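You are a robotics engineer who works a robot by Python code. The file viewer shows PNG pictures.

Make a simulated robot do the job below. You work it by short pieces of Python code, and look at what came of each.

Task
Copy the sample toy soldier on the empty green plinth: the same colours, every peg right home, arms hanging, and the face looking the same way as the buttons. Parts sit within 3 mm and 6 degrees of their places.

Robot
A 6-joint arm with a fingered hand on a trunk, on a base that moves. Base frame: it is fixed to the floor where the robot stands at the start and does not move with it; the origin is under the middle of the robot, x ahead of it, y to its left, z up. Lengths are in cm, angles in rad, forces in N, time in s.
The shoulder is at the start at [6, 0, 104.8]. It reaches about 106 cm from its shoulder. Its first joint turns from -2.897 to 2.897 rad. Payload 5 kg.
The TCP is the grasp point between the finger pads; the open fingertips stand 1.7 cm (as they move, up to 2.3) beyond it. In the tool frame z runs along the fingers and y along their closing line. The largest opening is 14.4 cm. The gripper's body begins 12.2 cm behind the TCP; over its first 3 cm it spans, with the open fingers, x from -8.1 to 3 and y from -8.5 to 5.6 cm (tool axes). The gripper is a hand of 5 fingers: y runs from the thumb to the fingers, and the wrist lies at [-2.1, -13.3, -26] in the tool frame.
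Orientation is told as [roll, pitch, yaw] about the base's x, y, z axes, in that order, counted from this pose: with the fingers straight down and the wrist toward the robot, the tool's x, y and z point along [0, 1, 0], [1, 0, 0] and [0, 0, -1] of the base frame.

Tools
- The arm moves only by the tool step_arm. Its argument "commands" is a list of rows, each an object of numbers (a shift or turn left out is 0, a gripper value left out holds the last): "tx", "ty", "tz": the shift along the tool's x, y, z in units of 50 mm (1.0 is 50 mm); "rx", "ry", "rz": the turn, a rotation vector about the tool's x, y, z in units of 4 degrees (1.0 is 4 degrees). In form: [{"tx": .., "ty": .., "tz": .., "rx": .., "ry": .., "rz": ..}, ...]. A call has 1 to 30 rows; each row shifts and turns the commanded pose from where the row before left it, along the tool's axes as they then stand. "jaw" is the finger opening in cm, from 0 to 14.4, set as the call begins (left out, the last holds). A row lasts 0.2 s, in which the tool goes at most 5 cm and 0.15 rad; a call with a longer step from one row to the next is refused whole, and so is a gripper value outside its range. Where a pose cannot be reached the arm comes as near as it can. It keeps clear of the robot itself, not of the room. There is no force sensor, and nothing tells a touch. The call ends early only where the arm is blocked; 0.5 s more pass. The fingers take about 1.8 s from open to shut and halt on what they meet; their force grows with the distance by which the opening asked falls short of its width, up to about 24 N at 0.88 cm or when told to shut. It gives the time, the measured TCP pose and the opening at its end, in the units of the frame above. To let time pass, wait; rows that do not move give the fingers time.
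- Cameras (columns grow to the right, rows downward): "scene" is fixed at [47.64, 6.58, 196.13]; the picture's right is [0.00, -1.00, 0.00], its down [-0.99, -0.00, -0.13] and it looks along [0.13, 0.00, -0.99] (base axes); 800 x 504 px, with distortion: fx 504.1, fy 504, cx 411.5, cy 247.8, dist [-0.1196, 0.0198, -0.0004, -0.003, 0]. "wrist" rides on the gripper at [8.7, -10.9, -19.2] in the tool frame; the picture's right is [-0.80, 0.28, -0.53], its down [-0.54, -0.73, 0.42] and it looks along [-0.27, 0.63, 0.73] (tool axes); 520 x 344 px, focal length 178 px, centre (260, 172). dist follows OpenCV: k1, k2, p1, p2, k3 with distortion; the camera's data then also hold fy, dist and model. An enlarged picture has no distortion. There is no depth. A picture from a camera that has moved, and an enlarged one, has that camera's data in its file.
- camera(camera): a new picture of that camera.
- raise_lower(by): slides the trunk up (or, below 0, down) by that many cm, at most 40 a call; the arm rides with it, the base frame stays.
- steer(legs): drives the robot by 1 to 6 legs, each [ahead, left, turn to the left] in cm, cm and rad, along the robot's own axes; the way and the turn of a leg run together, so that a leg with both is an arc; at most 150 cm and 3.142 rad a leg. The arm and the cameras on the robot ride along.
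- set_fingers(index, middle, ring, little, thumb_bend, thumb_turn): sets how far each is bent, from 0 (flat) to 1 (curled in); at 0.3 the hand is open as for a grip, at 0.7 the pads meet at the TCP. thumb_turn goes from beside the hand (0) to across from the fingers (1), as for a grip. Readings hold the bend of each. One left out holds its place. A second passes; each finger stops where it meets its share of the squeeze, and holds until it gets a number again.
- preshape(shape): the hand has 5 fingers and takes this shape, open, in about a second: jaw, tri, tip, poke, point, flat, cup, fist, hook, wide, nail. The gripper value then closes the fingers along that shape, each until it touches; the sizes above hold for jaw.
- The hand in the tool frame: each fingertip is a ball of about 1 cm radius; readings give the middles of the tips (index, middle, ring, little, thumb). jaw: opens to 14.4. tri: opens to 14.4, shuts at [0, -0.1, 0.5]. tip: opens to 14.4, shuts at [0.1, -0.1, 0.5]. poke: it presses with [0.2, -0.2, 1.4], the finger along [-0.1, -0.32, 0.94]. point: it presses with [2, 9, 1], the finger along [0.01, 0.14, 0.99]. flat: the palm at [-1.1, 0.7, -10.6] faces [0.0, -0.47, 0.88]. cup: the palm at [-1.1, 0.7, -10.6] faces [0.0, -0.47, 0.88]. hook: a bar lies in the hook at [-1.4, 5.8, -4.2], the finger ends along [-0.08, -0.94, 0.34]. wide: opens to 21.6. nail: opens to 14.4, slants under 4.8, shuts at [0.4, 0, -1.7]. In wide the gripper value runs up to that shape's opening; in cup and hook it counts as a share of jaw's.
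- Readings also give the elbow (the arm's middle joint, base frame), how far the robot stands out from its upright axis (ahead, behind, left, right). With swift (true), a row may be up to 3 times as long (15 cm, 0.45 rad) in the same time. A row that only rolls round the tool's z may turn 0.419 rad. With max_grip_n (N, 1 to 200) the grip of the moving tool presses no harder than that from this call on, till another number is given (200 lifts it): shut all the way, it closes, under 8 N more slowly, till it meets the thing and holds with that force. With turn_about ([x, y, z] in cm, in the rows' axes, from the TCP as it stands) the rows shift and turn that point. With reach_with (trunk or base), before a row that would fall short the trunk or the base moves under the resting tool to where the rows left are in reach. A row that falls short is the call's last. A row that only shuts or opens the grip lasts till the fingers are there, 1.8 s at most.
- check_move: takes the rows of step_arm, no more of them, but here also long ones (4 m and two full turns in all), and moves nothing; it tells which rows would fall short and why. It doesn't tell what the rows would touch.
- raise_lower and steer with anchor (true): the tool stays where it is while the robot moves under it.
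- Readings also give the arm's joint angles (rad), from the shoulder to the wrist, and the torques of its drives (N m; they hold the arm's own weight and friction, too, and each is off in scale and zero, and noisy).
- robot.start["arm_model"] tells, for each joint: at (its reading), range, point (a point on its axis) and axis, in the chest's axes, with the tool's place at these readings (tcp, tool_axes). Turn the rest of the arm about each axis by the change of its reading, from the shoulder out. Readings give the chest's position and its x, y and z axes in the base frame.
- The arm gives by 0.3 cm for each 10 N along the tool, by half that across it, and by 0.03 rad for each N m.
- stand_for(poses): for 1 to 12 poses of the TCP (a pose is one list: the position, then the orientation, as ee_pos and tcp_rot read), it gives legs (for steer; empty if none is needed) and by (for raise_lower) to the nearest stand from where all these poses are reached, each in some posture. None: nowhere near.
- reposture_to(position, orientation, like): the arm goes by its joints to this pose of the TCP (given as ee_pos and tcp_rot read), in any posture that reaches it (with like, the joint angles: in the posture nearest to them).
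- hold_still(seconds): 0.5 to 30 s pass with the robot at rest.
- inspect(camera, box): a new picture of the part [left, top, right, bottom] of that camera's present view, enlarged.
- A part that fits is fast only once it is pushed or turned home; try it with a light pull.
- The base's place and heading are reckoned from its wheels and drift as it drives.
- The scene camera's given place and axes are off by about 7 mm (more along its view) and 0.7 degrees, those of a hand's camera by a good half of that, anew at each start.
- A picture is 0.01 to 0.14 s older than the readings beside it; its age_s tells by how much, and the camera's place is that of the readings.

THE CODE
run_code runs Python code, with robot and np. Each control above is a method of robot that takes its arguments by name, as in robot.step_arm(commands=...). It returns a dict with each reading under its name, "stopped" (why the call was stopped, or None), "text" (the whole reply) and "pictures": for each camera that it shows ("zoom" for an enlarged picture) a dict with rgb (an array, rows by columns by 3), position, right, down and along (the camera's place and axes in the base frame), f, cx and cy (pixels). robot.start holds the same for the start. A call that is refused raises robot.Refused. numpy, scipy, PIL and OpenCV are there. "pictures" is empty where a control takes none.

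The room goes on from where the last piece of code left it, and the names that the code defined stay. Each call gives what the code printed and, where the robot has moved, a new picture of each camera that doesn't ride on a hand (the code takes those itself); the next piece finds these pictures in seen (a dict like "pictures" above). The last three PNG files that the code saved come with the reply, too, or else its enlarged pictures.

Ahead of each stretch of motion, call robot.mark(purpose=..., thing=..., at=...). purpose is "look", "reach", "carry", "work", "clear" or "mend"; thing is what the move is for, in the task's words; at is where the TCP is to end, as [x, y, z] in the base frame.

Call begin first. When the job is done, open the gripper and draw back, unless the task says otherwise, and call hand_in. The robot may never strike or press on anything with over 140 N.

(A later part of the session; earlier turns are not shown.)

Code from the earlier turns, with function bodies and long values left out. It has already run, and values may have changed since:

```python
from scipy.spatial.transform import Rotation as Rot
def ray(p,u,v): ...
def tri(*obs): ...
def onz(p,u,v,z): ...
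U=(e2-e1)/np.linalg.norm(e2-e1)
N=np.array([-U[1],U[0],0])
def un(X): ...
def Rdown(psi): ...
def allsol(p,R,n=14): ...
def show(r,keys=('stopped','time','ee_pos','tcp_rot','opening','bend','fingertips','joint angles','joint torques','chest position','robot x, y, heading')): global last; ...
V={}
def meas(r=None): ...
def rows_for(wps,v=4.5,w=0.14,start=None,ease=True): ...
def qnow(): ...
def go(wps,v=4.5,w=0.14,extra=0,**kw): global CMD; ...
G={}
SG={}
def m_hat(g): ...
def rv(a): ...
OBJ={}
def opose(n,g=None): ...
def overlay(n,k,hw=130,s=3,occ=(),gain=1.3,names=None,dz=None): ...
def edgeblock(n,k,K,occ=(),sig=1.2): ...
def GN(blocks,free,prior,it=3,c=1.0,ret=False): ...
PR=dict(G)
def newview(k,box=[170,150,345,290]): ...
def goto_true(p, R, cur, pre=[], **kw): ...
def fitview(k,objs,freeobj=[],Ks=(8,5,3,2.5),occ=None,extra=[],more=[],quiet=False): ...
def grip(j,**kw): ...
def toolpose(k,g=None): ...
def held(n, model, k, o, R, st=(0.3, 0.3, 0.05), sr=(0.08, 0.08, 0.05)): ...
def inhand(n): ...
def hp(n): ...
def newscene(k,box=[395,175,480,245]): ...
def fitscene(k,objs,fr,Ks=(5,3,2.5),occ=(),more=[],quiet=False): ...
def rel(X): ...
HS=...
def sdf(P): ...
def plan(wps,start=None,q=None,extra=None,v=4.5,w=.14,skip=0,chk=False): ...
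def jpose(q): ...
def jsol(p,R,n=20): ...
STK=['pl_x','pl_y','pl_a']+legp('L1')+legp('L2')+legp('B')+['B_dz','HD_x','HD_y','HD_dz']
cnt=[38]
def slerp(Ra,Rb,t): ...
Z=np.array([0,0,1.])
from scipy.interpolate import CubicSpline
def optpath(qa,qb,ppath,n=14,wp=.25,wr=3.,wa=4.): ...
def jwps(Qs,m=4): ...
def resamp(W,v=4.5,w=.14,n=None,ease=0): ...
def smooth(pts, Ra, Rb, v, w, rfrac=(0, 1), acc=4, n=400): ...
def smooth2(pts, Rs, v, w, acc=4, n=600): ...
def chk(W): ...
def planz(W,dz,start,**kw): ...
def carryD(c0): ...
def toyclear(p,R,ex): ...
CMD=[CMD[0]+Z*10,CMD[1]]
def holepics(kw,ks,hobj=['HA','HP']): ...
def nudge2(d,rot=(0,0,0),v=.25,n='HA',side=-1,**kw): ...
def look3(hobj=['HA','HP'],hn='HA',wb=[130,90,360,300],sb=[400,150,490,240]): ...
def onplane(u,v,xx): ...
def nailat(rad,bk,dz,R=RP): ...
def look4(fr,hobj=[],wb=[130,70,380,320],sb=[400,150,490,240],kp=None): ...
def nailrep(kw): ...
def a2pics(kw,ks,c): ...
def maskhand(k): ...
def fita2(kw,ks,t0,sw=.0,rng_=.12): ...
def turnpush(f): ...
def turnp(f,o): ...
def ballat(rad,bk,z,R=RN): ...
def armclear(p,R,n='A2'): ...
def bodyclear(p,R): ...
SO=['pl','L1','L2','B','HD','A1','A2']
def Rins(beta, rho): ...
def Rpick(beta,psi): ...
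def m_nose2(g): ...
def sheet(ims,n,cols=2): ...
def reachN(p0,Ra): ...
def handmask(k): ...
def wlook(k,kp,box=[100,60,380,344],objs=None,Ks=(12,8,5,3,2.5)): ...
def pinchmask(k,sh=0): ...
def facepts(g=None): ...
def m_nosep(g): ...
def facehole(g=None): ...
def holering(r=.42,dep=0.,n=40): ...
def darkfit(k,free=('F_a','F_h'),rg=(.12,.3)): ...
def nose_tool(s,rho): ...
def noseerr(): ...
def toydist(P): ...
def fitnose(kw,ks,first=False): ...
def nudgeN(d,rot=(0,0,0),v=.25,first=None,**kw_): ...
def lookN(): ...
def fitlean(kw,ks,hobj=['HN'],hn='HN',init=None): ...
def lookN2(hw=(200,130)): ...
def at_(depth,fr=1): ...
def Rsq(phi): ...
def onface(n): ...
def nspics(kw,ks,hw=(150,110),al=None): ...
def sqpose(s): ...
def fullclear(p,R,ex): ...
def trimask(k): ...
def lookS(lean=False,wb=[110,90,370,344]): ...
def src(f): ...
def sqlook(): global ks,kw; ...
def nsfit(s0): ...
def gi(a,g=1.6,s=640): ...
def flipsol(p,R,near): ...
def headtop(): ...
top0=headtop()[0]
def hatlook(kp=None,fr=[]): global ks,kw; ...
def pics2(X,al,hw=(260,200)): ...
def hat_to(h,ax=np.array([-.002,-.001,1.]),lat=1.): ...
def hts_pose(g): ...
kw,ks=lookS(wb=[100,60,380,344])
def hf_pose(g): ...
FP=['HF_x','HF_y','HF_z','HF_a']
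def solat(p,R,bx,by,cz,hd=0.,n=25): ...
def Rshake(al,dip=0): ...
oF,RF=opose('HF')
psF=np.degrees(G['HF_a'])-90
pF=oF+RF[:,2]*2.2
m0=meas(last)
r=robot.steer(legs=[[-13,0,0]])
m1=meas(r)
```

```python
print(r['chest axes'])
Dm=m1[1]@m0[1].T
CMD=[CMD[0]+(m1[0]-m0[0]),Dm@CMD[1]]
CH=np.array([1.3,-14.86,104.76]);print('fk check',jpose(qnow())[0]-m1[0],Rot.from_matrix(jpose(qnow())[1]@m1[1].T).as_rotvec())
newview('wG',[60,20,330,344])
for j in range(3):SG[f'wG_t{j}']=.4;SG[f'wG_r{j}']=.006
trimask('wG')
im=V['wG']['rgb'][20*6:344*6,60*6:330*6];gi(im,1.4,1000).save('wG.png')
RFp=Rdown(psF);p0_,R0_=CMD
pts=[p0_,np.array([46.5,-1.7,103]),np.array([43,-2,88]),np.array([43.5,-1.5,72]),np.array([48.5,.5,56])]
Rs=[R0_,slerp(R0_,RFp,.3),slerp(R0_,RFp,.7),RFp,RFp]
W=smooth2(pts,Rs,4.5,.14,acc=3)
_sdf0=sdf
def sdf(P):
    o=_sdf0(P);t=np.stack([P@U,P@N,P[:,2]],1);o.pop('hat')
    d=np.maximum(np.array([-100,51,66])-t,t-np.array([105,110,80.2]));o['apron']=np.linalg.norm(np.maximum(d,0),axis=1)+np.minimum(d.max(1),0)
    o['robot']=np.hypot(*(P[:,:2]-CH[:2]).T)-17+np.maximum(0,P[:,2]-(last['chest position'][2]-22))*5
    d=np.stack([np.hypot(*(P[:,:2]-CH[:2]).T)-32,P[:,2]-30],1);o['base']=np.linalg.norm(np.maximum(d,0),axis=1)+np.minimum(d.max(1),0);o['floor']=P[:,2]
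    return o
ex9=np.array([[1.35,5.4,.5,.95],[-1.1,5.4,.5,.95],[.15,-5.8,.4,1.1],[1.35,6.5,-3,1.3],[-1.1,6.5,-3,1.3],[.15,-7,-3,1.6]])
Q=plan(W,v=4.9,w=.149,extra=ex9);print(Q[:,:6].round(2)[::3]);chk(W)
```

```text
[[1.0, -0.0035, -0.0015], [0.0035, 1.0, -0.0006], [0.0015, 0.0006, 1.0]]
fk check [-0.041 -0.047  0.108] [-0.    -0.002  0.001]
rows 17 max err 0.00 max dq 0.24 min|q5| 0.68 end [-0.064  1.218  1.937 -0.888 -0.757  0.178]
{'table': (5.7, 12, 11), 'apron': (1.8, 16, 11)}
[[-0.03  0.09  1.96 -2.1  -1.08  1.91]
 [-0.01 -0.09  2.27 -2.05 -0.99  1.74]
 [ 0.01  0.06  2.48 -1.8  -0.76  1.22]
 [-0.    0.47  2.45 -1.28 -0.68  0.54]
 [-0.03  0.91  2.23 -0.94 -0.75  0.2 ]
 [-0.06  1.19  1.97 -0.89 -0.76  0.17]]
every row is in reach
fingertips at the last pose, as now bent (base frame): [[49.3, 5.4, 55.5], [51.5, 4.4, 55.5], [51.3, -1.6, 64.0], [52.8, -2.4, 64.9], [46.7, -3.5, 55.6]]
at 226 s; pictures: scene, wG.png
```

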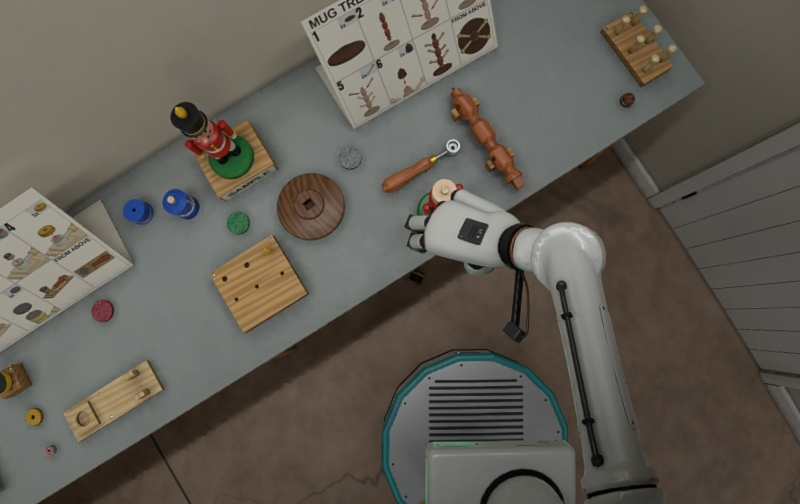

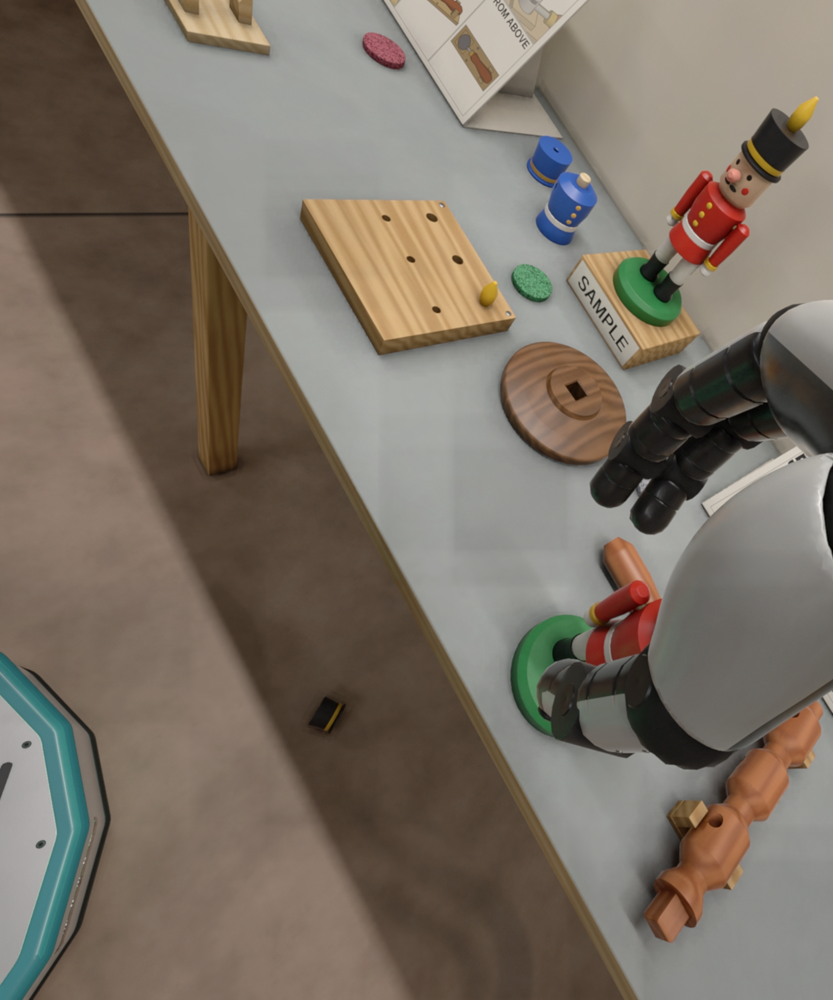

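```python
fitview('wG',['pl','A1','plume','hoA','hoB','hoR','hoL','hoN','HF','Spl','ST'],Ks=(14,10,6,4,3),occ=['plume','pl','A1','B'])
pts=[p0_,np.array([46.5,-1.7,103]),np.array([42.5,-2,88]),np.array([42.5,-2,72]),np.array([46,-.5,56])]
W=smooth2(pts,Rs,4.3,.14,acc=3);Q=plan(W,v=4.9,w=.149,extra=ex9)
r=go(W,v=4.9,w=.149,jaw=9.0)
w=robot.camera(camera='wrist')['pictures']['wrist'];gi(w['rgb'],g=1.5,s=800).save('w2.png')
```

```text
[(('pl', 'wG'), 101, 0.26), (('A1', 'wG'), 240, 0.79), (('plume', 'wG'), 167, 0.26), (('hoA', 'wG'), 48, 0.65), (('hoB', 'wG'), 48, 0.79), (('hoR', 'wG'), 48, 0.59), (('hoL', 'wG'), 48, 0.55), (('hoN', 'wG'), 48, 0.82), (('HF', 'wG'), 217, 0.64), (('Spl', 'wG'), 177, 0.43), (('ST', 'wG'), 217, 0.54)]
{'wG_t0': (-0.227, 0.01), 'wG_t1': (0.307, 0.007), 'wG_t2': (-0.056, 0.013), 'wG_r0': (-0.0, 0.0), 'wG_r1': (-0.001, 0.0), 'wG_r2': (0.002, 0.0)}
rows 18 max err 0.00 max dq 0.23 min|q5| 0.68 end [-0.04   1.214  2.001 -0.834 -0.791  0.1  ]
{'apron': (4.4, 17, 11)}
stopped None
time 231.0
ee_pos [46.01, -0.36, 56.13]
tcp_rot [-0.004, -0.002, 1.164]
opening 8.85
joint angles [-0.044, 1.208, 0.0, 2.007, -0.829, -0.794, 0.096]
joint torques [0.07, -27.43, 1.75, -2.13, -0.36, -1.93, 0.04]
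cmd [46.  -0.5 56. ] meas-cmd [0.01 0.14 0.13] [ 0.    -0.004  0.004] chest z 114.54
at 231 s; pictures: scene, w2.png
```

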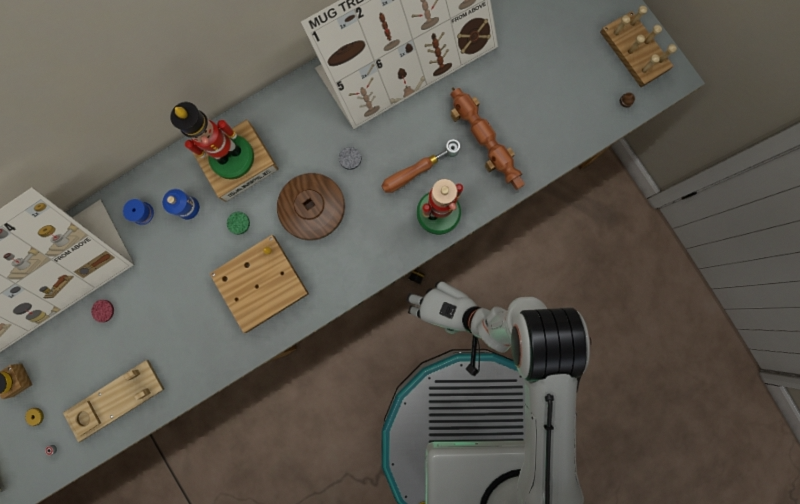

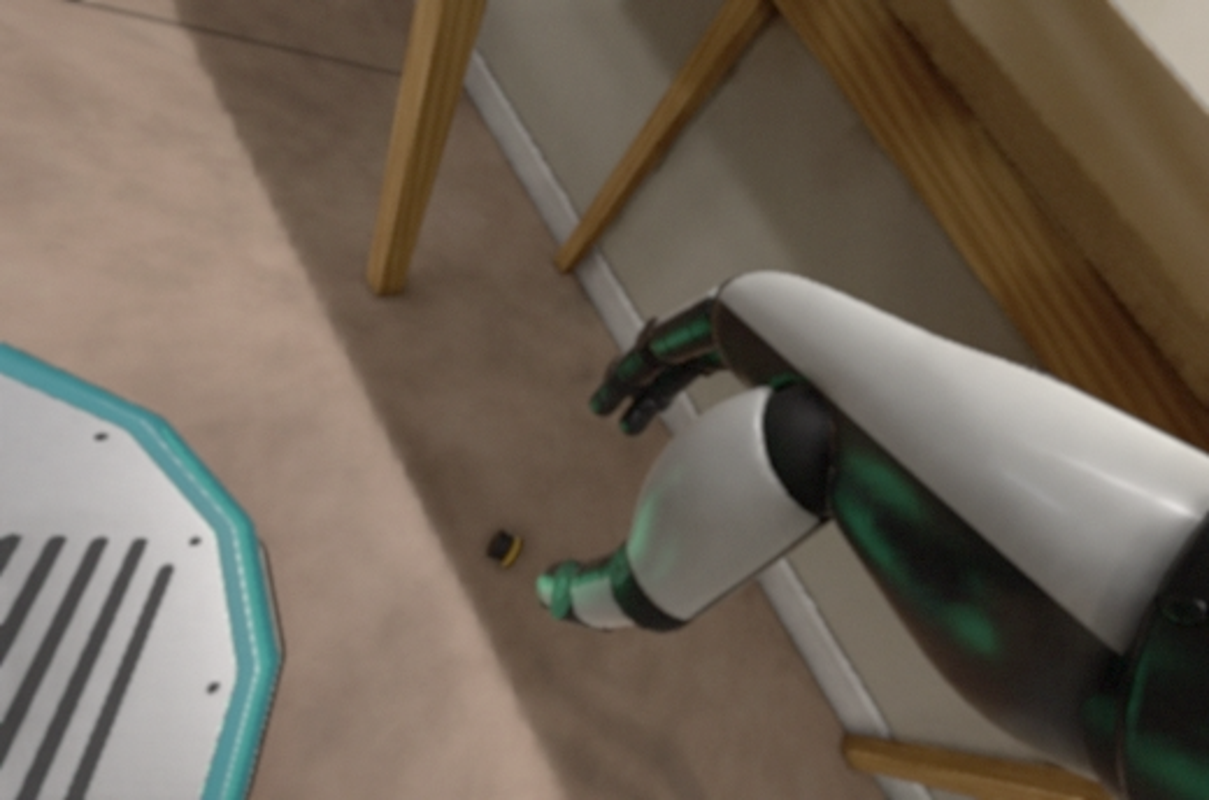

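```python
zb_=robot.inspect(camera='scene',box=[380,335,580,461])['pictures']['zoom'];gi(zb_['rgb'],1.4,756).save('zb.png');print(zb_['rgb'].shape)
for zz in(15,20,25,30,35):
    print(zz,[np.round(onz(w,a/2.326,b/2.326,zz)[:2]-CH[:2],1).tolist() for a,b in((101,437),(195,541),(213,687),(247,520))],[round(float(np.linalg.norm(onz(w,a/2.326,b/2.326,zz)[:2]-CH[:2])),1) for a,b in((101,437),(195,541),(213,687),(247,520))])
```

```text
(506, 800, 3)
15 [[10.7, 27.6], [20.9, 17.8], [26.2, 4.7], [24.5, 20.2]] [29.6, 27.5, 26.6, 31.7]
20 [[12.5, 26.0], [21.8, 17.0], [26.7, 5.0], [25.1, 19.2]] [28.8, 27.7, 27.2, 31.6]
25 [[14.3, 24.4], [22.8, 16.2], [27.2, 5.3], [25.8, 18.2]] [28.2, 27.9, 27.7, 31.5]
30 [[16.0, 22.8], [23.7, 15.4], [27.7, 5.5], [26.4, 17.2]] [27.8, 28.3, 28.2, 31.5]
35 [[17.8, 21.1], [24.6, 14.6], [28.2, 5.8], [27.0, 16.2]] [27.6, 28.6, 28.8, 31.5]
at 231 s; pictures: zb.png
```

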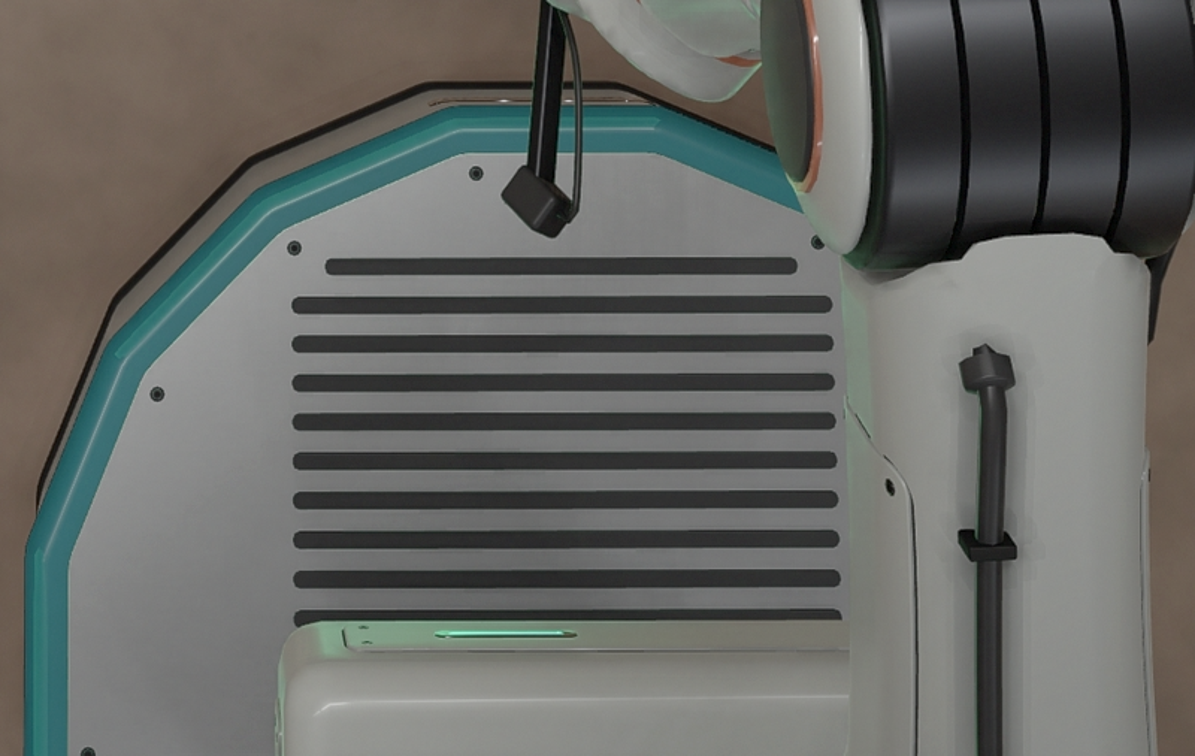

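```python
m0=meas(last)
r=robot.raise_lower(by=-40);show(r)
m1=meas(r);CMD=[CMD[0]+(m1[0]-m0[0]),CMD[1]];print(CMD[0],m1[0]-m0[0])
OFF=np.array([G[f'wG_t{j}'] for j in range(3)])
def wv(box=[100,60,380,344],kp=None,st=.15):
    k=f'w{cnt[0]}';cnt[0]+=1;newview(k,box)
    for j in range(3):
        PR[f'{k}_t{j}']=OFF[j];G[f'{k}_t{j}']=G[f'{kp}_t{j}'] if kp else OFF[j];SG[f'{k}_t{j}']=st
        if kp:G[f'{k}_r{j}']=G[f'{kp}_r{j}']
    trimask(k);return k
kw=wv()
w=robot.camera(camera='wrist')['pictures']['wrist'];gi(w['rgb'],g=1.5,s=700).save('w3.png')
sheet([overlay('HF',kw,hw=200,s=2,gain=2.)],'f.png',1)
```

```text
stopped None
time 236.8
ee_pos [46.05, -0.38, 16.16]
tcp_rot [-0.004, -0.002, 1.164]
opening 8.85
bend [0.45, 0.45, 0.95, 0.96, 0.46, 1.0]
fingertips [[1.25, 5.57, 0.54], [-1.18, 5.49, 0.56], [-3.51, -0.96, -7.88], [-5.25, -1.16, -8.81], [-0.05, -5.58, 0.5]]
joint angles [-0.044, 1.208, 0.0, 2.007, -0.829, -0.794, 0.096]
joint torques [-0.02, -26.48, 1.71, -2.37, -0.32, -1.96, -0.02]
chest position [1.19, -14.72, 74.59]
robot x, y, heading [1.26, -14.95, -0.005]
[46.04 -0.52 16.03] [  0.04  -0.02 -39.97]
at 237 s; pictures: scene, w3.png, p38_f.png
```

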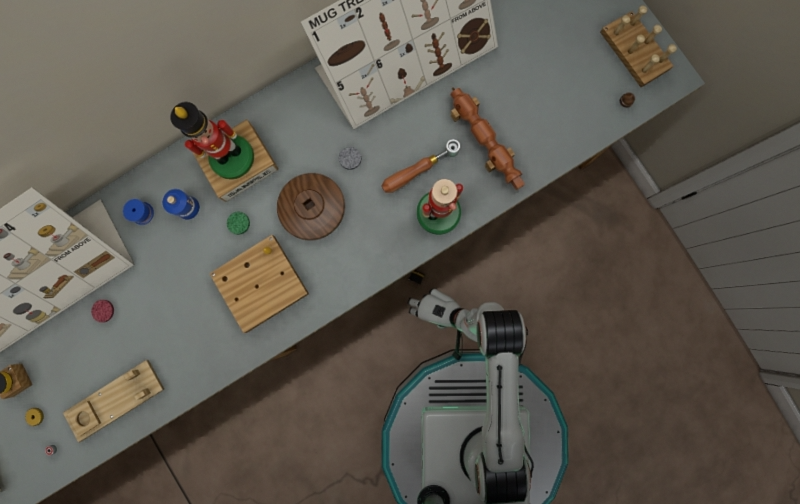

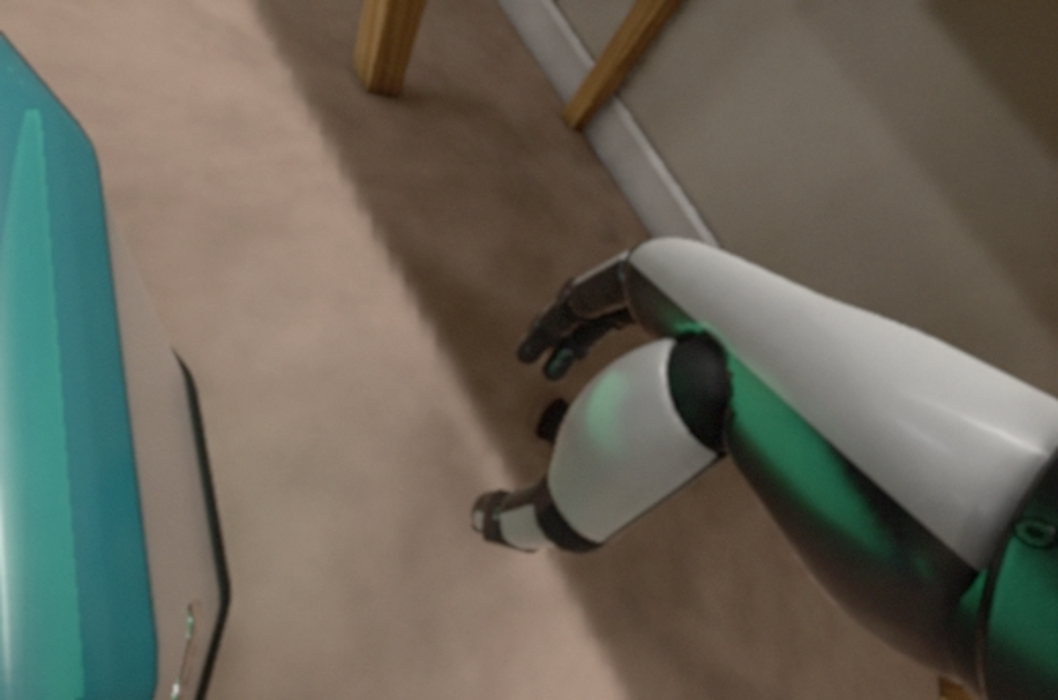

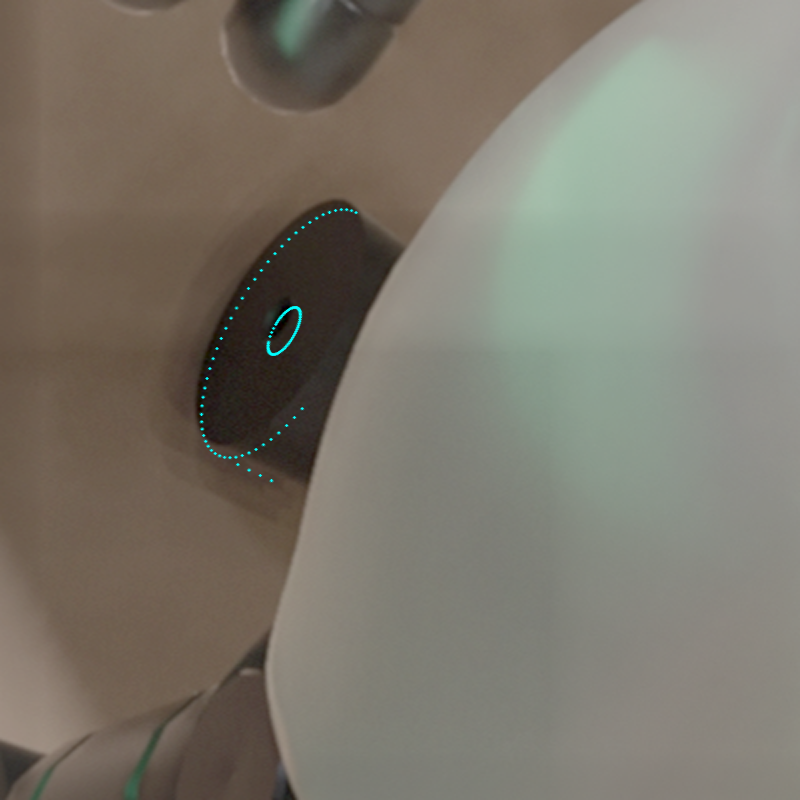

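```python
def floor_grasp():
    o,Ro=opose('HF');R=Rdown(np.degrees(G['HF_a'])-90);m=o+Ro[:,2]*2.35
    return m-R@np.array([.15,-.1,.3]),R
pF,RFp=floor_grasp();print(pF)
p0_,R0_=CMD;ph=pF-OFF+np.array([0,-.2,0])+Z*5.2
W=smooth2([p0_,(p0_+ph)/2+Z*1.5,ph],[R0_,RFp,RFp],4.,.14,acc=3)
Q=plan(W,v=4.9,w=.149,extra=ex9);chk(W+[(ph-Z*5.4,RFp)])
r=go(W,v=4.9,w=.149)
kw=wv(kp=kw)
sheet([overlay('HF',kw,hw=260,s=1.8,gain=2.)],'f.png',1)
```

```text
[59.93   4.817  3.071]
rows 8 max err 0.00 max dq 0.13 min|q5| 0.64 end [-0.126  1.507  1.375 -1.234 -0.643  0.6  ]
{'toy': (-3.3, 7, 15), 'base': (2.3, 0, 19)}
every row is in reach
fingertips at the last pose, as now bent (base frame): [[61.3, 10.0, 2.5], [63.5, 9.1, 2.5], [63.0, 2.2, 11.0], [64.4, 1.3, 11.9], [57.9, -0.6, 2.6]]
stopped None
time 238.9
ee_pos [59.99, 4.48, 8.64]
tcp_rot [-0.002, 0.0, 1.164]
opening 8.85
joint angles [-0.129, 1.494, 0.0, 1.389, -1.229, -0.644, 0.593]
joint torques [0.3, -33.07, 1.33, -7.61, 0.47, -1.73, -0.02]
cmd [60.157  4.309  8.327] meas-cmd [-0.167  0.171  0.313] [-0.001 -0.002  0.004] chest z 74.6
at 239 s; pictures: scene, p39_f.png
```

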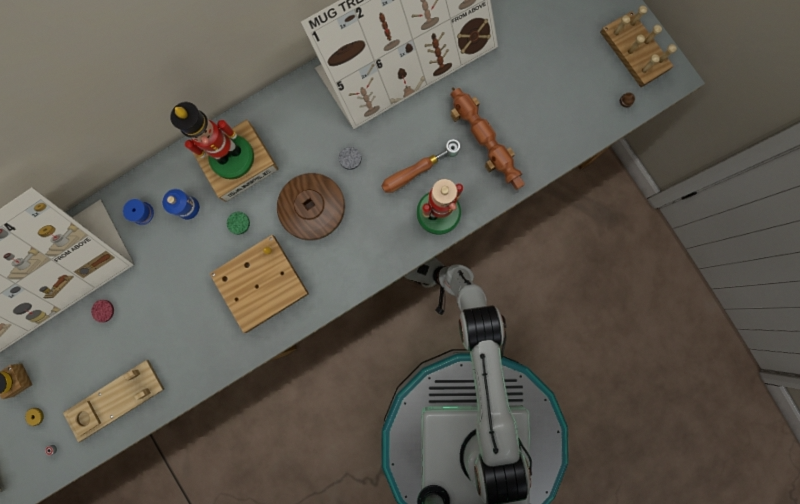

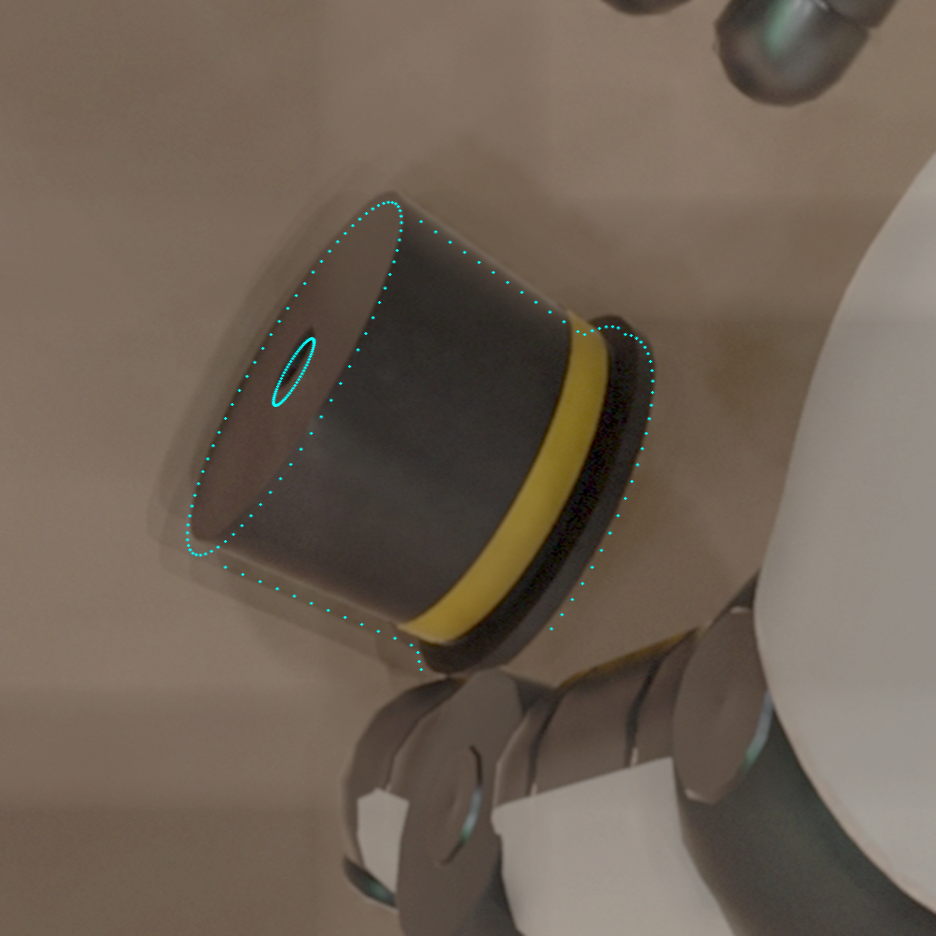

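```python
for a in FP:PR[a]=G[a]
SG.update(HF_x=.4,HF_y=.4,HF_z=.03,HF_a=.05);PR['HF_z']=2.74
fitview(kw,['HF'],FP,Ks=(12,8,5,3,2.5));x,R=toolpose(kw);o,Ro=opose('HF');print(x,R.T@(o-x),R.T@Ro[:,2])
pF,RFp=floor_grasp()
r=goto_true(pF,RFp,toolpose(kw),v=2.2,jaw=7.6)
kw=wv(kp=kw);fitview(kw,['HF'],Ks=(10,6,4,3));x,R=toolpose(kw);print('in tool',R.T@(o-x),R.T@Ro[:,2],'err',x-pF)
sheet([overlay('HF',kw,hw=300,s=1.6,gain=2.)],'f.png',1)
```

```text
[(('HF', 'w94'), 198, 0.25)]
{'w94_t0': (-0.223, 0.14), 'w94_t1': (0.289, 0.14), 'w94_t2': (-0.187, 0.043), 'w94_r0': (0.001, 0.002), 'w94_r1': (0.001, 0.002), 'w94_r2': (0.0, 0.002), 'HF_x': (59.973, 0.141), 'HF_y': (4.807, 0.141), 'HF_z': (2.745, 0.029), 'HF_a': (2.729, 0.003)}
[59.924  4.886  8.477] [-2.148 -0.061  5.685] [1.    0.008 0.023]
stopped None
time 240.2
ee_pos [60.11, 4.54, 3.02]
tcp_rot [-0.001, 0.001, 1.158]
opening 7.52
joint angles [-0.131, 1.658, 0.0, 1.206, -1.248, -0.635, 0.625]
joint torques [-0.13, -33.6, 1.55, -6.81, 0.49, -1.71, -0.08]
cmd [60.136  4.369  2.889] meas-cmd [-0.026  0.171  0.131] [-0.003 -0.001  0.006] chest z 74.6
[(('HF', 'w95'), 169, 0.18)]
{'w95_t0': (-0.312, 0.018), 'w95_t1': (0.279, 0.013), 'w95_t2': (-0.196, 0.034), 'w95_r0': (-0.0, 0.002), 'w95_r1': (-0.0, 0.001), 'w95_r2': (0.001, 0.001)}
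in tool [-2.145 -0.111  0.217] [ 1.    -0.002  0.024] err [ 0.057 -0.007 -0.027]
at 240 s; pictures: scene, p40_f.png
```

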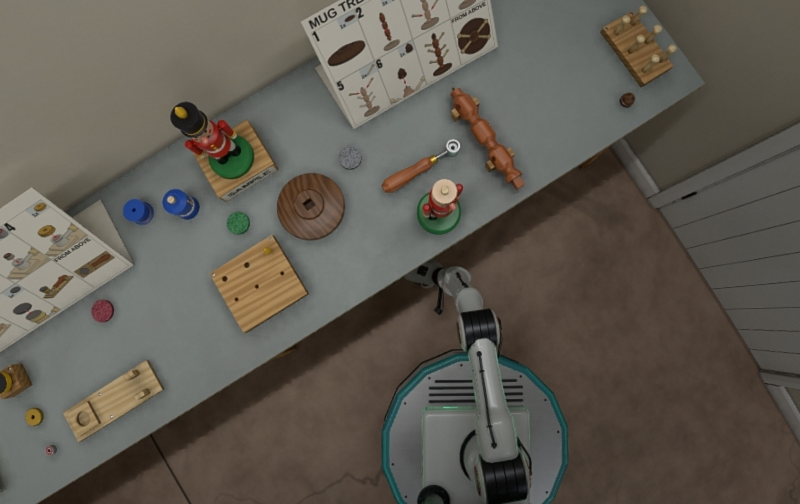

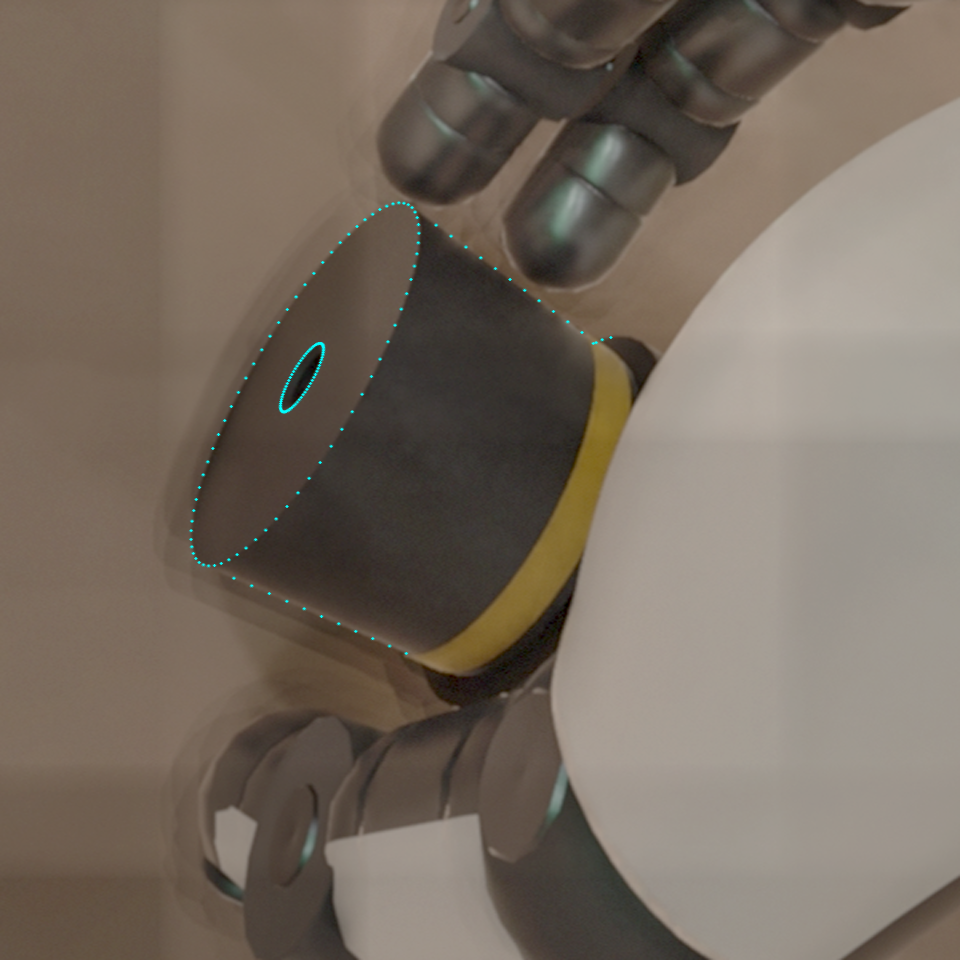

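```python
r=grip(3.8,max_grip_n=12)
kw=wv(kp=kw);x,R=toolpose(kw);o,Ro=opose('HF')
held('HT',m_hat,kw,R.T@(o-x),R.T@Ro,st=(.3,.3,.15),sr=(.06,.06,.06))
fitscene(kw,['HT'],hp('HT'),Ks=(14,10,6,4,3),occ=['HT']);print(inhand('HT')[0],inhand('HT')[1][:,2])
sheet([overlay('HT',kw,hw=300,s=1.6,gain=2.)],'f.png',1)
```

```text
stopped None
time 241.7
ee_pos [60.11, 4.54, 3.01]
tcp_rot [-0.001, 0.001, 1.158]
opening 4.55
bend [0.58, 0.59, 0.99, 1.0, 0.56, 1.0]
fingertips [[1.17, 3.22, 0.48], [-1.2, 3.03, 0.47], [-3.48, -0.99, -8.65], [-5.07, -0.98, -9.43], [0.06, -3.61, 0.35]]
joint torques [-0.32, -33.59, 1.22, -7.55, 0.52, -1.72, 0.03]
[(('HT', 'w96'), 157, 0.15)]
{'HT_t0': (-2.14, 0.015), 'HT_t1': (-0.321, 0.028), 'HT_t2': (0.189, 0.047), 'HT_r0': (-0.0, 0.06), 'HT_r1': (0.007, 0.002), 'HT_r2': (0.012, 0.003)}
[-2.14  -0.321  0.189] [1.    0.01  0.016]
at 242 s; pictures: scene, p41_f.png
```

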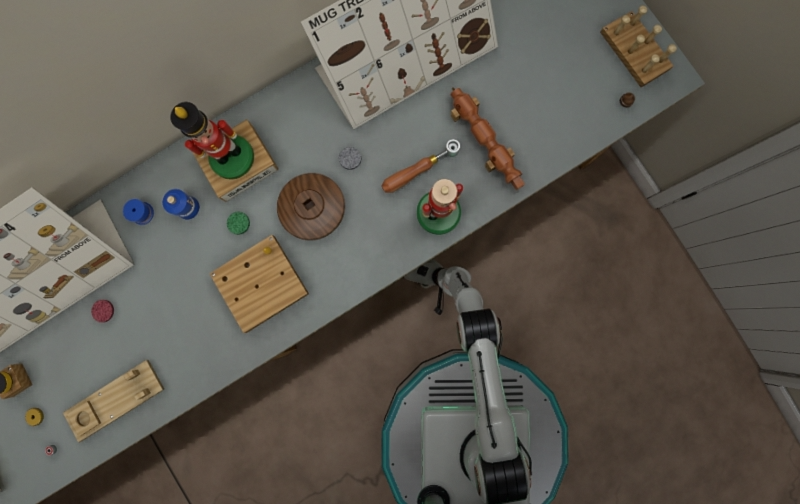

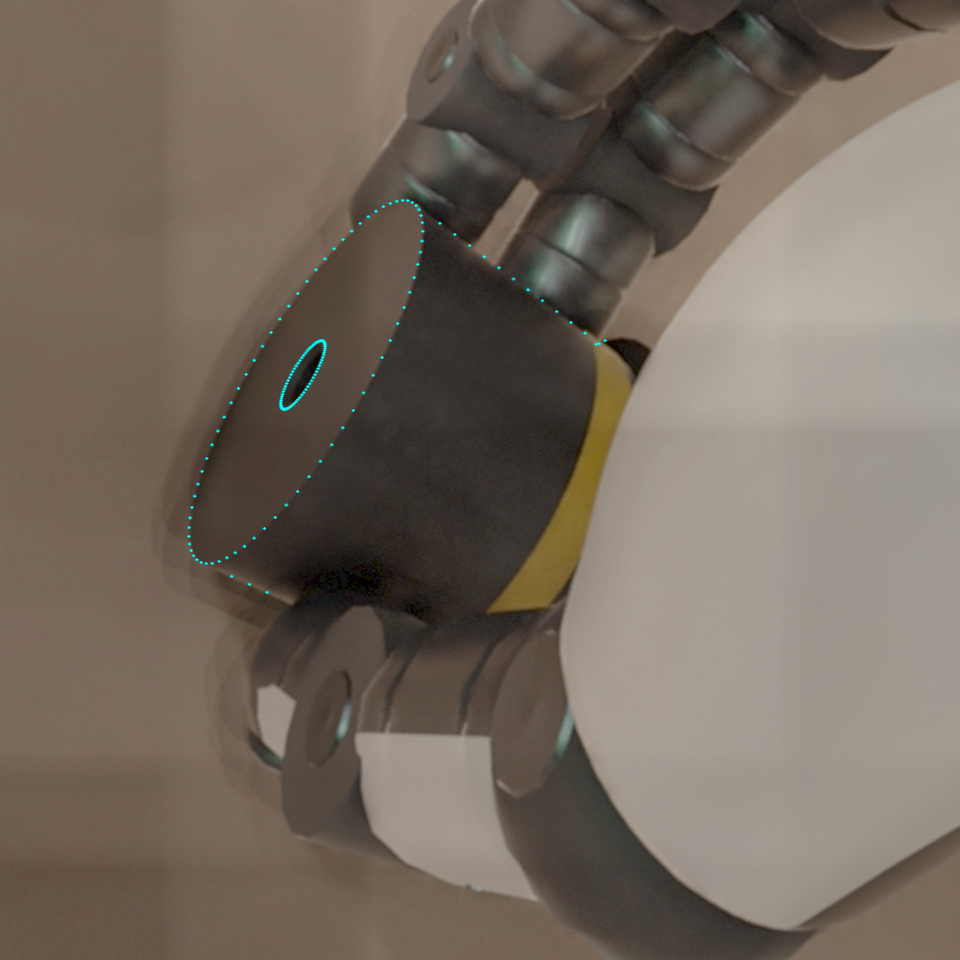

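```python
def sdf(P):
    o=_sdf0(P);t=np.stack([P@U,P@N,P[:,2]],1);o.pop('hat')
    for n in list(o):
        if n not in('table','robot'):o[n]=np.where(P[:,2]<72,99,o[n])
    d=np.maximum(np.array([-100,51,66])-t,t-np.array([105,110,80.2]));o['apron']=np.linalg.norm(np.maximum(d,0),axis=1)+np.minimum(d.max(1),0)
    o['robot']=np.hypot(*(P[:,:2]-CH[:2]).T)-17+np.maximum(0,P[:,2]-(last['chest position'][2]-22))*5
    d=np.stack([np.hypot(*(P[:,:2]-CH[:2]).T)-32,P[:,2]-28],1);o['base']=np.linalg.norm(np.maximum(d,0),axis=1)+np.minimum(d.max(1),0);o['floor']=P[:,2]
    return o
exT=np.array([[x_,-.3+2.5*np.cos(a),.2+2.5*np.sin(a),.3] for a in np.arange(0,6.28,.4) for x_ in(-1.85,1.75)]+[[-1.85,-.3,.2,.3]])
p0_,R0_=CMD;pL=np.array([45.5,-1,24.])
W1=smooth2([p0_,p0_+np.array([-.5,-.2,4]),np.array([54,2.2,15.5]),pL],[R0_]*4,4.2,.14,acc=3)
Q=plan(W1,v=4.9,w=.149,extra=exT,skip=1);chk(W1)
```

```text
rows 10 max err 0.00 max dq 0.16 min|q5| 0.64 end [-0.025  0.98   2.178 -0.914 -0.761  0.174]
{'floor': (2.8, 1, 29)}
every row is in reach
fingertips at the last pose, as now bent (base frame): [[45.6, 2.6, 23.6], [47.7, 1.4, 23.6], [48.2, -3.2, 32.7], [49.6, -3.9, 33.6], [44.0, -4.1, 23.7]]
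at 242 s; pictures: scene
```

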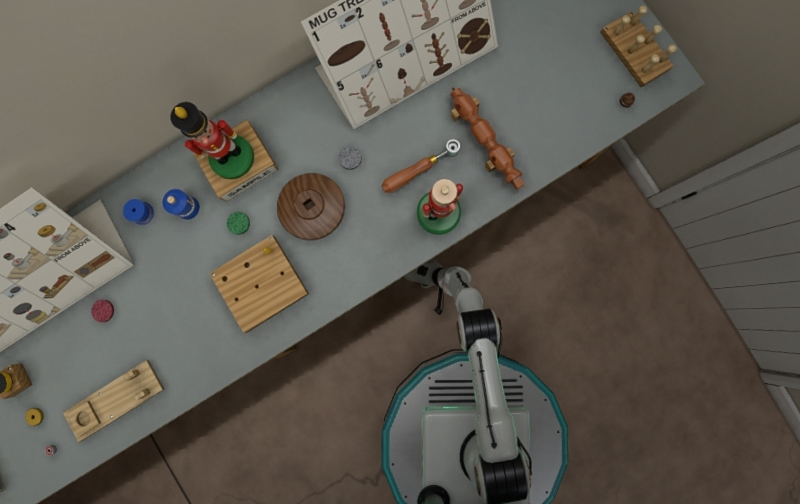

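```python
robot.mark(purpose='mend',thing='black hat',at=[round(float(x),1) for x in top0+Z*2.2])
r=go(W1,v=4.9,w=.149)
def inh():
    global kw
    kw=wv(box=[150,130,360,300],kp=kw);OBJ['HT']['k']=kw
    for a in hp('HT'):PR[a]=G[a]
    fitscene(kw,['HT'],hp('HT'),Ks=(14,10,6,4,3),occ=['HT'],quiet=True);print(inhand('HT')[0],inhand('HT')[1][:,2],last['opening'],last['fingertips'])
    sheet([overlay('HT',kw,hw=300,s=1.3,gain=2.)],'f.png',1)
inh()
```

```text
stopped None
time 244.2
ee_pos [45.37, -0.86, 24.33]
tcp_rot [-0.003, -0.004, 1.153]
opening 4.53
joint angles [-0.031, 0.969, 0.0, 2.189, -0.902, -0.763, 0.169]
joint torques [0.26, -25.55, 1.31, -2.46, -0.21, -1.84, 0.06]
cmd [45.5 -1.  24. ] meas-cmd [-0.13  0.14  0.33] [ 0.    -0.005  0.001] chest z 74.6
[-2.141 -0.335  0.179] [1.    0.01  0.015] 4.53 [[1.17, 3.22, 0.48], [-1.2, 3.03, 0.47], [-3.66, -0.72, -9.29], [-5.18, -0.81, -10.05], [0.06, -3.61, 0.35]]
at 244 s; pictures: scene, p42_f.png
```

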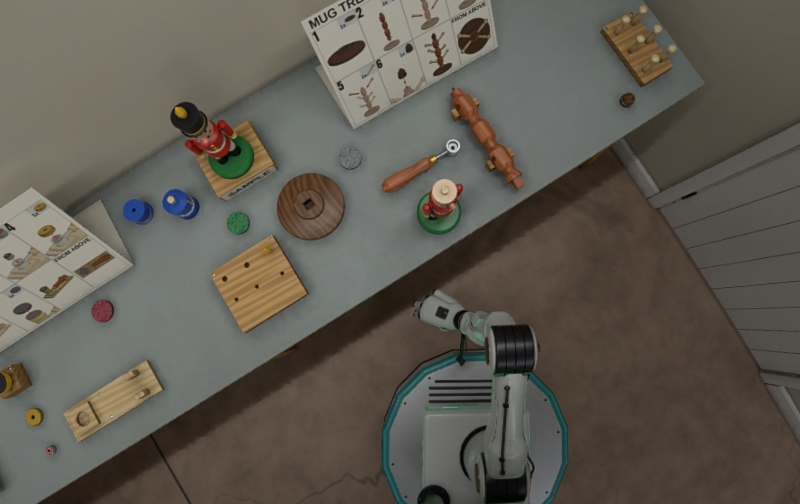

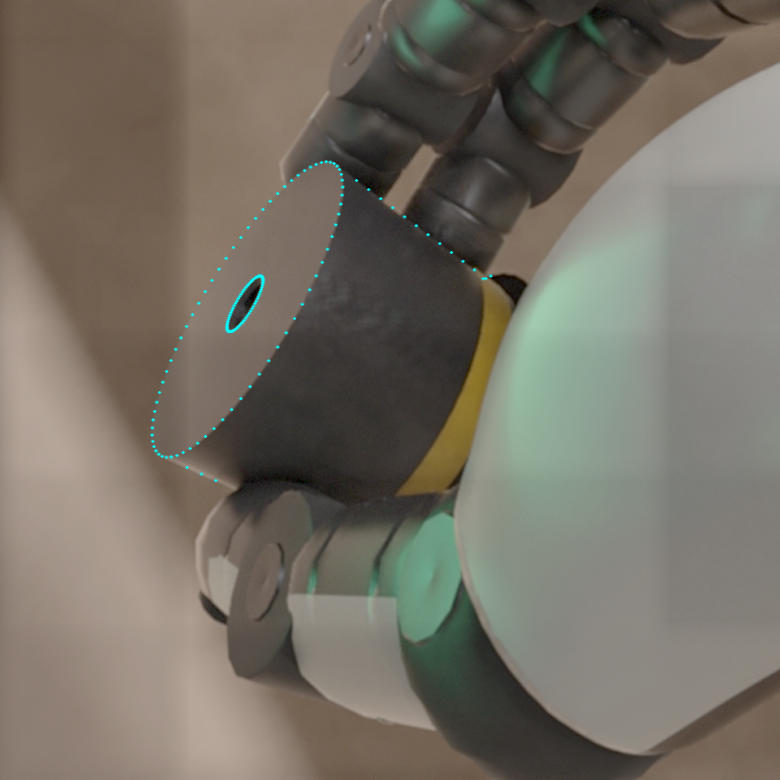

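```python
m0=meas(last)
r=robot.raise_lower(by=40);show(r,keys=('stopped','time','ee_pos','tcp_rot','opening','joint angles','chest position'))
m1=meas(r);CMD=[CMD[0]+(m1[0]-m0[0]),CMD[1]];print(CMD[0],m1[0]-m0[0])
inh()
TO=SO+['NS'];ks=f'sv{cnt[0]-1}';newscene(ks,[400,160,490,245])
for a in STK:PR[a]=G[a]
fitscene(ks,TO,['pl_x','pl_y','B_x','B_y','B_tx','B_ty','HD_x','HD_y'],occ=TO,Ks=(6,4,3,2.5));top0=headtop()[0];print(top0,headtop()[1][:,2])
def hat_pose(al,h):
    oh_,Rh_=inhand('HT');R=Rshake(al);ax=R@Rh_[:,2];R=rv(np.cross(ax,Z))@R
    return top0+Z*h-R@oh_,R
pS,RS=hat_pose(75,2.8);print(pS)
qa=qnow();qb=[q for q in jsol(pS-OFF,RS,30) if q[4]<0][0];print(qa,qb)
gp=np.array([CMD[0],[44,-4,79],[47,-9,94],[57,-13,103.5],pS-OFF-RS[:,2]*6.5+Z*.8,pS-OFF])
dd=np.r_[0,np.cumsum(np.linalg.norm(np.diff(gp,axis=0),axis=1))];cs=CubicSpline(dd/dd[-1],gp,bc_type='natural')
Qs=optpath(qa,qb,cs,wr=4.);W=jwps(Qs,8)
for p_,R_ in W[7::8]:print(np.round(p_,1),np.round(R_[:,2],2),np.round(R_[:,0],2),round(float(toyclear(p_+OFF,R_,np.vstack([HS[9:],exT])).min()),1))
Q=plan(resamp(W,4.5,.14),v=4.9,w=.149,extra=exT)
```

```text
stopped None
time 249.5
ee_pos [45.4, -0.7, 64.17]
tcp_rot [-0.001, -0.001, 1.154]
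opening 4.44
joint angles [-0.033, 0.972, 0.0, 2.185, -0.902, -0.763, 0.169]
chest position [1.31, -14.76, 114.48]
[45.53 -0.84 63.84] [ 0.03  0.16 39.84]
[-2.153 -0.265  0.213] [ 1.    -0.002  0.029] 4.44 [[1.22, 3.26, 0.59], [-1.2, 3.02, 0.56], [-3.48, -0.59, -9.26], [-5.18, -0.81, -10.05], [0.06, -3.61, 0.35]]
[(('pl', 'sv98'), 166, 0.13), (('L1', 'sv98'), 36, 0.1), (('B', 'sv98'), 149, 0.25), (('HD', 'sv98'), 229, 0.16), (('A1', 'sv98'), 226, 0.59), (('A2', 'sv98'), 129, 0.73), (('NS', 'sv98'), 135, 0.2)]
{'pl_x': (69.519, 0.005), 'pl_y': (0.302, 0.005), 'B_x': (0.013, 0.009), 'B_y': (0.021, 0.008), 'B_tx': (0.003, 0.001), 'B_ty': (-0.003, 0.001), 'HD_x': (0.001, 0.01), 'HD_y': (0.015, 0.008)}
[ 69.491   0.294 101.705] [-0.003 -0.003  1.   ]
[ 69.679  -0.04  106.651]
[-0.033  0.972  2.185 -0.902 -0.763  0.169] [ 0.16   0.648  2.105 -0.387 -1.589  2.351]
[44.9 -1.8 68.2] [-0.04  0.12 -0.99] [-0.87  0.48  0.09] 15.7
[44.3 -2.7 72.8] [-0.06  0.24 -0.97] [-0.83  0.53  0.19] 14.8
[44.  -3.7 77.5] [-0.08  0.36 -0.93] [-0.77  0.57  0.28] 15.1
[44.1 -4.8 82.2] [-0.08  0.47 -0.88] [-0.71  0.59  0.38] 16.2
[44.6 -6.2 86.8] [-0.08  0.57 -0.81] [-0.64  0.6   0.48] 16.9
[45.8 -7.7 91.1] [-0.07  0.67 -0.74] [-0.57  0.59  0.58] 17.6
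[47.7 -9.5 95.1] [-0.04  0.75 -0.66] [-0.49  0.56  0.66] 18.3
[ 50.4 -11.4  98.5] [-0.01  0.82 -0.58] [-0.42  0.52  0.74] 16.8
[ 53.9 -12.7 101.5] [ 0.03  0.87 -0.49] [-0.34  0.47  0.82] 15.1
[ 58.1 -12.9 104. ] [ 0.08  0.92 -0.39] [-0.27  0.39  0.88] 12.5
[ 62.5 -11.6 105.9] [ 0.13  0.95 -0.28] [-0.2   0.3   0.93] 8.9
[ 66.4  -8.9 107.1] [ 0.17  0.97 -0.17] [-0.14  0.2   0.97] 5.4
[ 68.9  -5.  107.3] [ 0.22  0.97 -0.07] [-0.07  0.08  0.99] 2.6
[ 69.9  -0.3 106.7] [0.26 0.97 0.03] [-0.01 -0.03  1.  ] 1.7
rows 16 max err 0.00 max dq 0.18 min|q5| 0.85 end [ 0.16   0.648  2.105 -0.387 -1.589  2.351]
{'toy': (1.5, 15, 45)}
at 249 s; pictures: scene, p43_f.png
```

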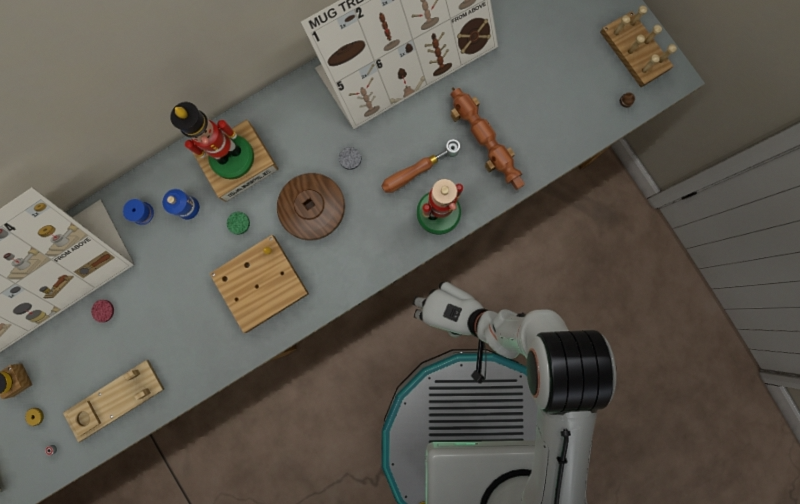

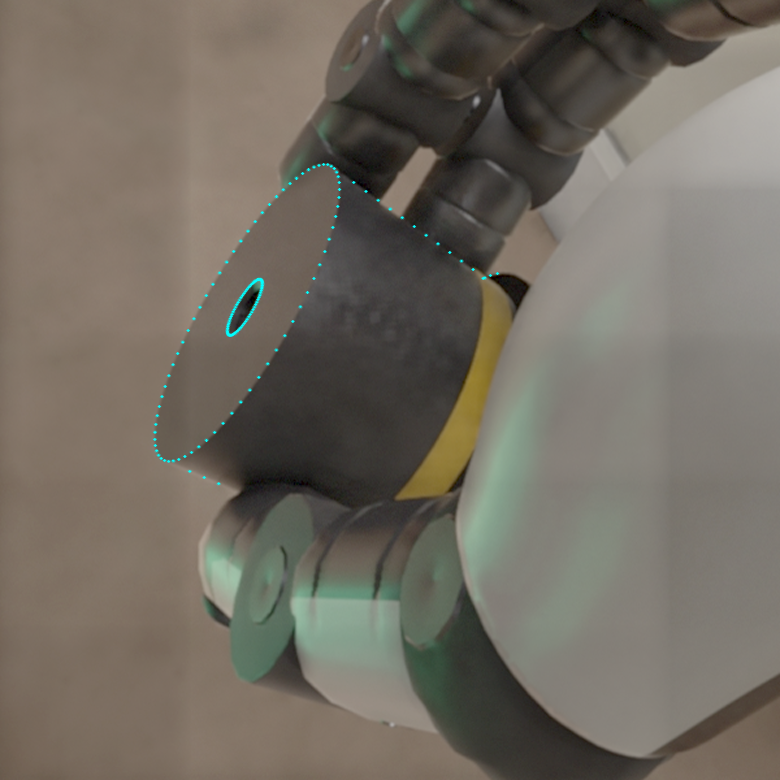

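```python
sel=W[7::8]
W2=smooth2([CMD[0]]+[p_ for p_,R_ in sel],[CMD[1]]+[R_ for p_,R_ in sel],3.8,.12,acc=4);print(len(W2))
Q=plan(W2,v=4.9,w=.149,extra=exT);chk(W2)
exK=np.array([[-3.5,.9,-5,1.1],[-3.5,-1.7,-5.7,1.1],[-5.5,.5,-5.3,1.1],[-5.5,-1.5,-6.2,1.1]])
c,f,u=facehole()
print([round(float(toyclear(p_+OFF,R_,np.vstack([HS[9:],exT,exK])).min()),1) for p_,R_ in W2[-7:]])
r=go(W2,v=4.9,w=.149)
kw=wv(box=[100,20,400,344],kp=kw);OBJ['HT']['k']=kw;ks=f'sv{cnt[0]-1}';newscene(ks,[400,160,490,245])
gi(V[kw]['rgb'][120:2064,600:2400],1.4,900).save('wh.png');pics2(top0+Z*2,TO+['HT'],hw=(300,220))
```

```text
22
rows 22 max err 0.00 max dq 0.16 min|q5| 0.78 end [ 0.16   0.648  2.105 -0.387 -1.589  2.351]
{'toy': (1.5, 21, 45), 'apron': (5.2, 0, 11)}
every row is in reach
fingertips at the last pose, as now bent (base frame): [[72.8, -0.7, 108.5], [72.6, -0.5, 106.0], [66.6, -9.1, 103.4], [66.2, -9.7, 101.7], [66.2, 0.9, 107.2]]
[9.4, 6.7, 4.2, 2.4, 1.9, 1.8, 1.7]
stopped None
time 254.2
ee_pos [69.46, -0.5, 107.15]
tcp_rot [1.599, 0.002, -0.262]
opening 4.42
joint angles [0.162, 0.632, 0.0, 2.119, -0.389, -1.59, 2.353]
joint torques [0.12, -29.44, 1.41, -11.0, 0.8, -2.37, -0.25]
cmd [ 69.905  -0.347 106.708] meas-cmd [-0.445 -0.153  0.442] [-0.     0.001 -0.   ] chest z 114.48
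at 254 s; pictures: scene, wh.png, p44_n.png
```

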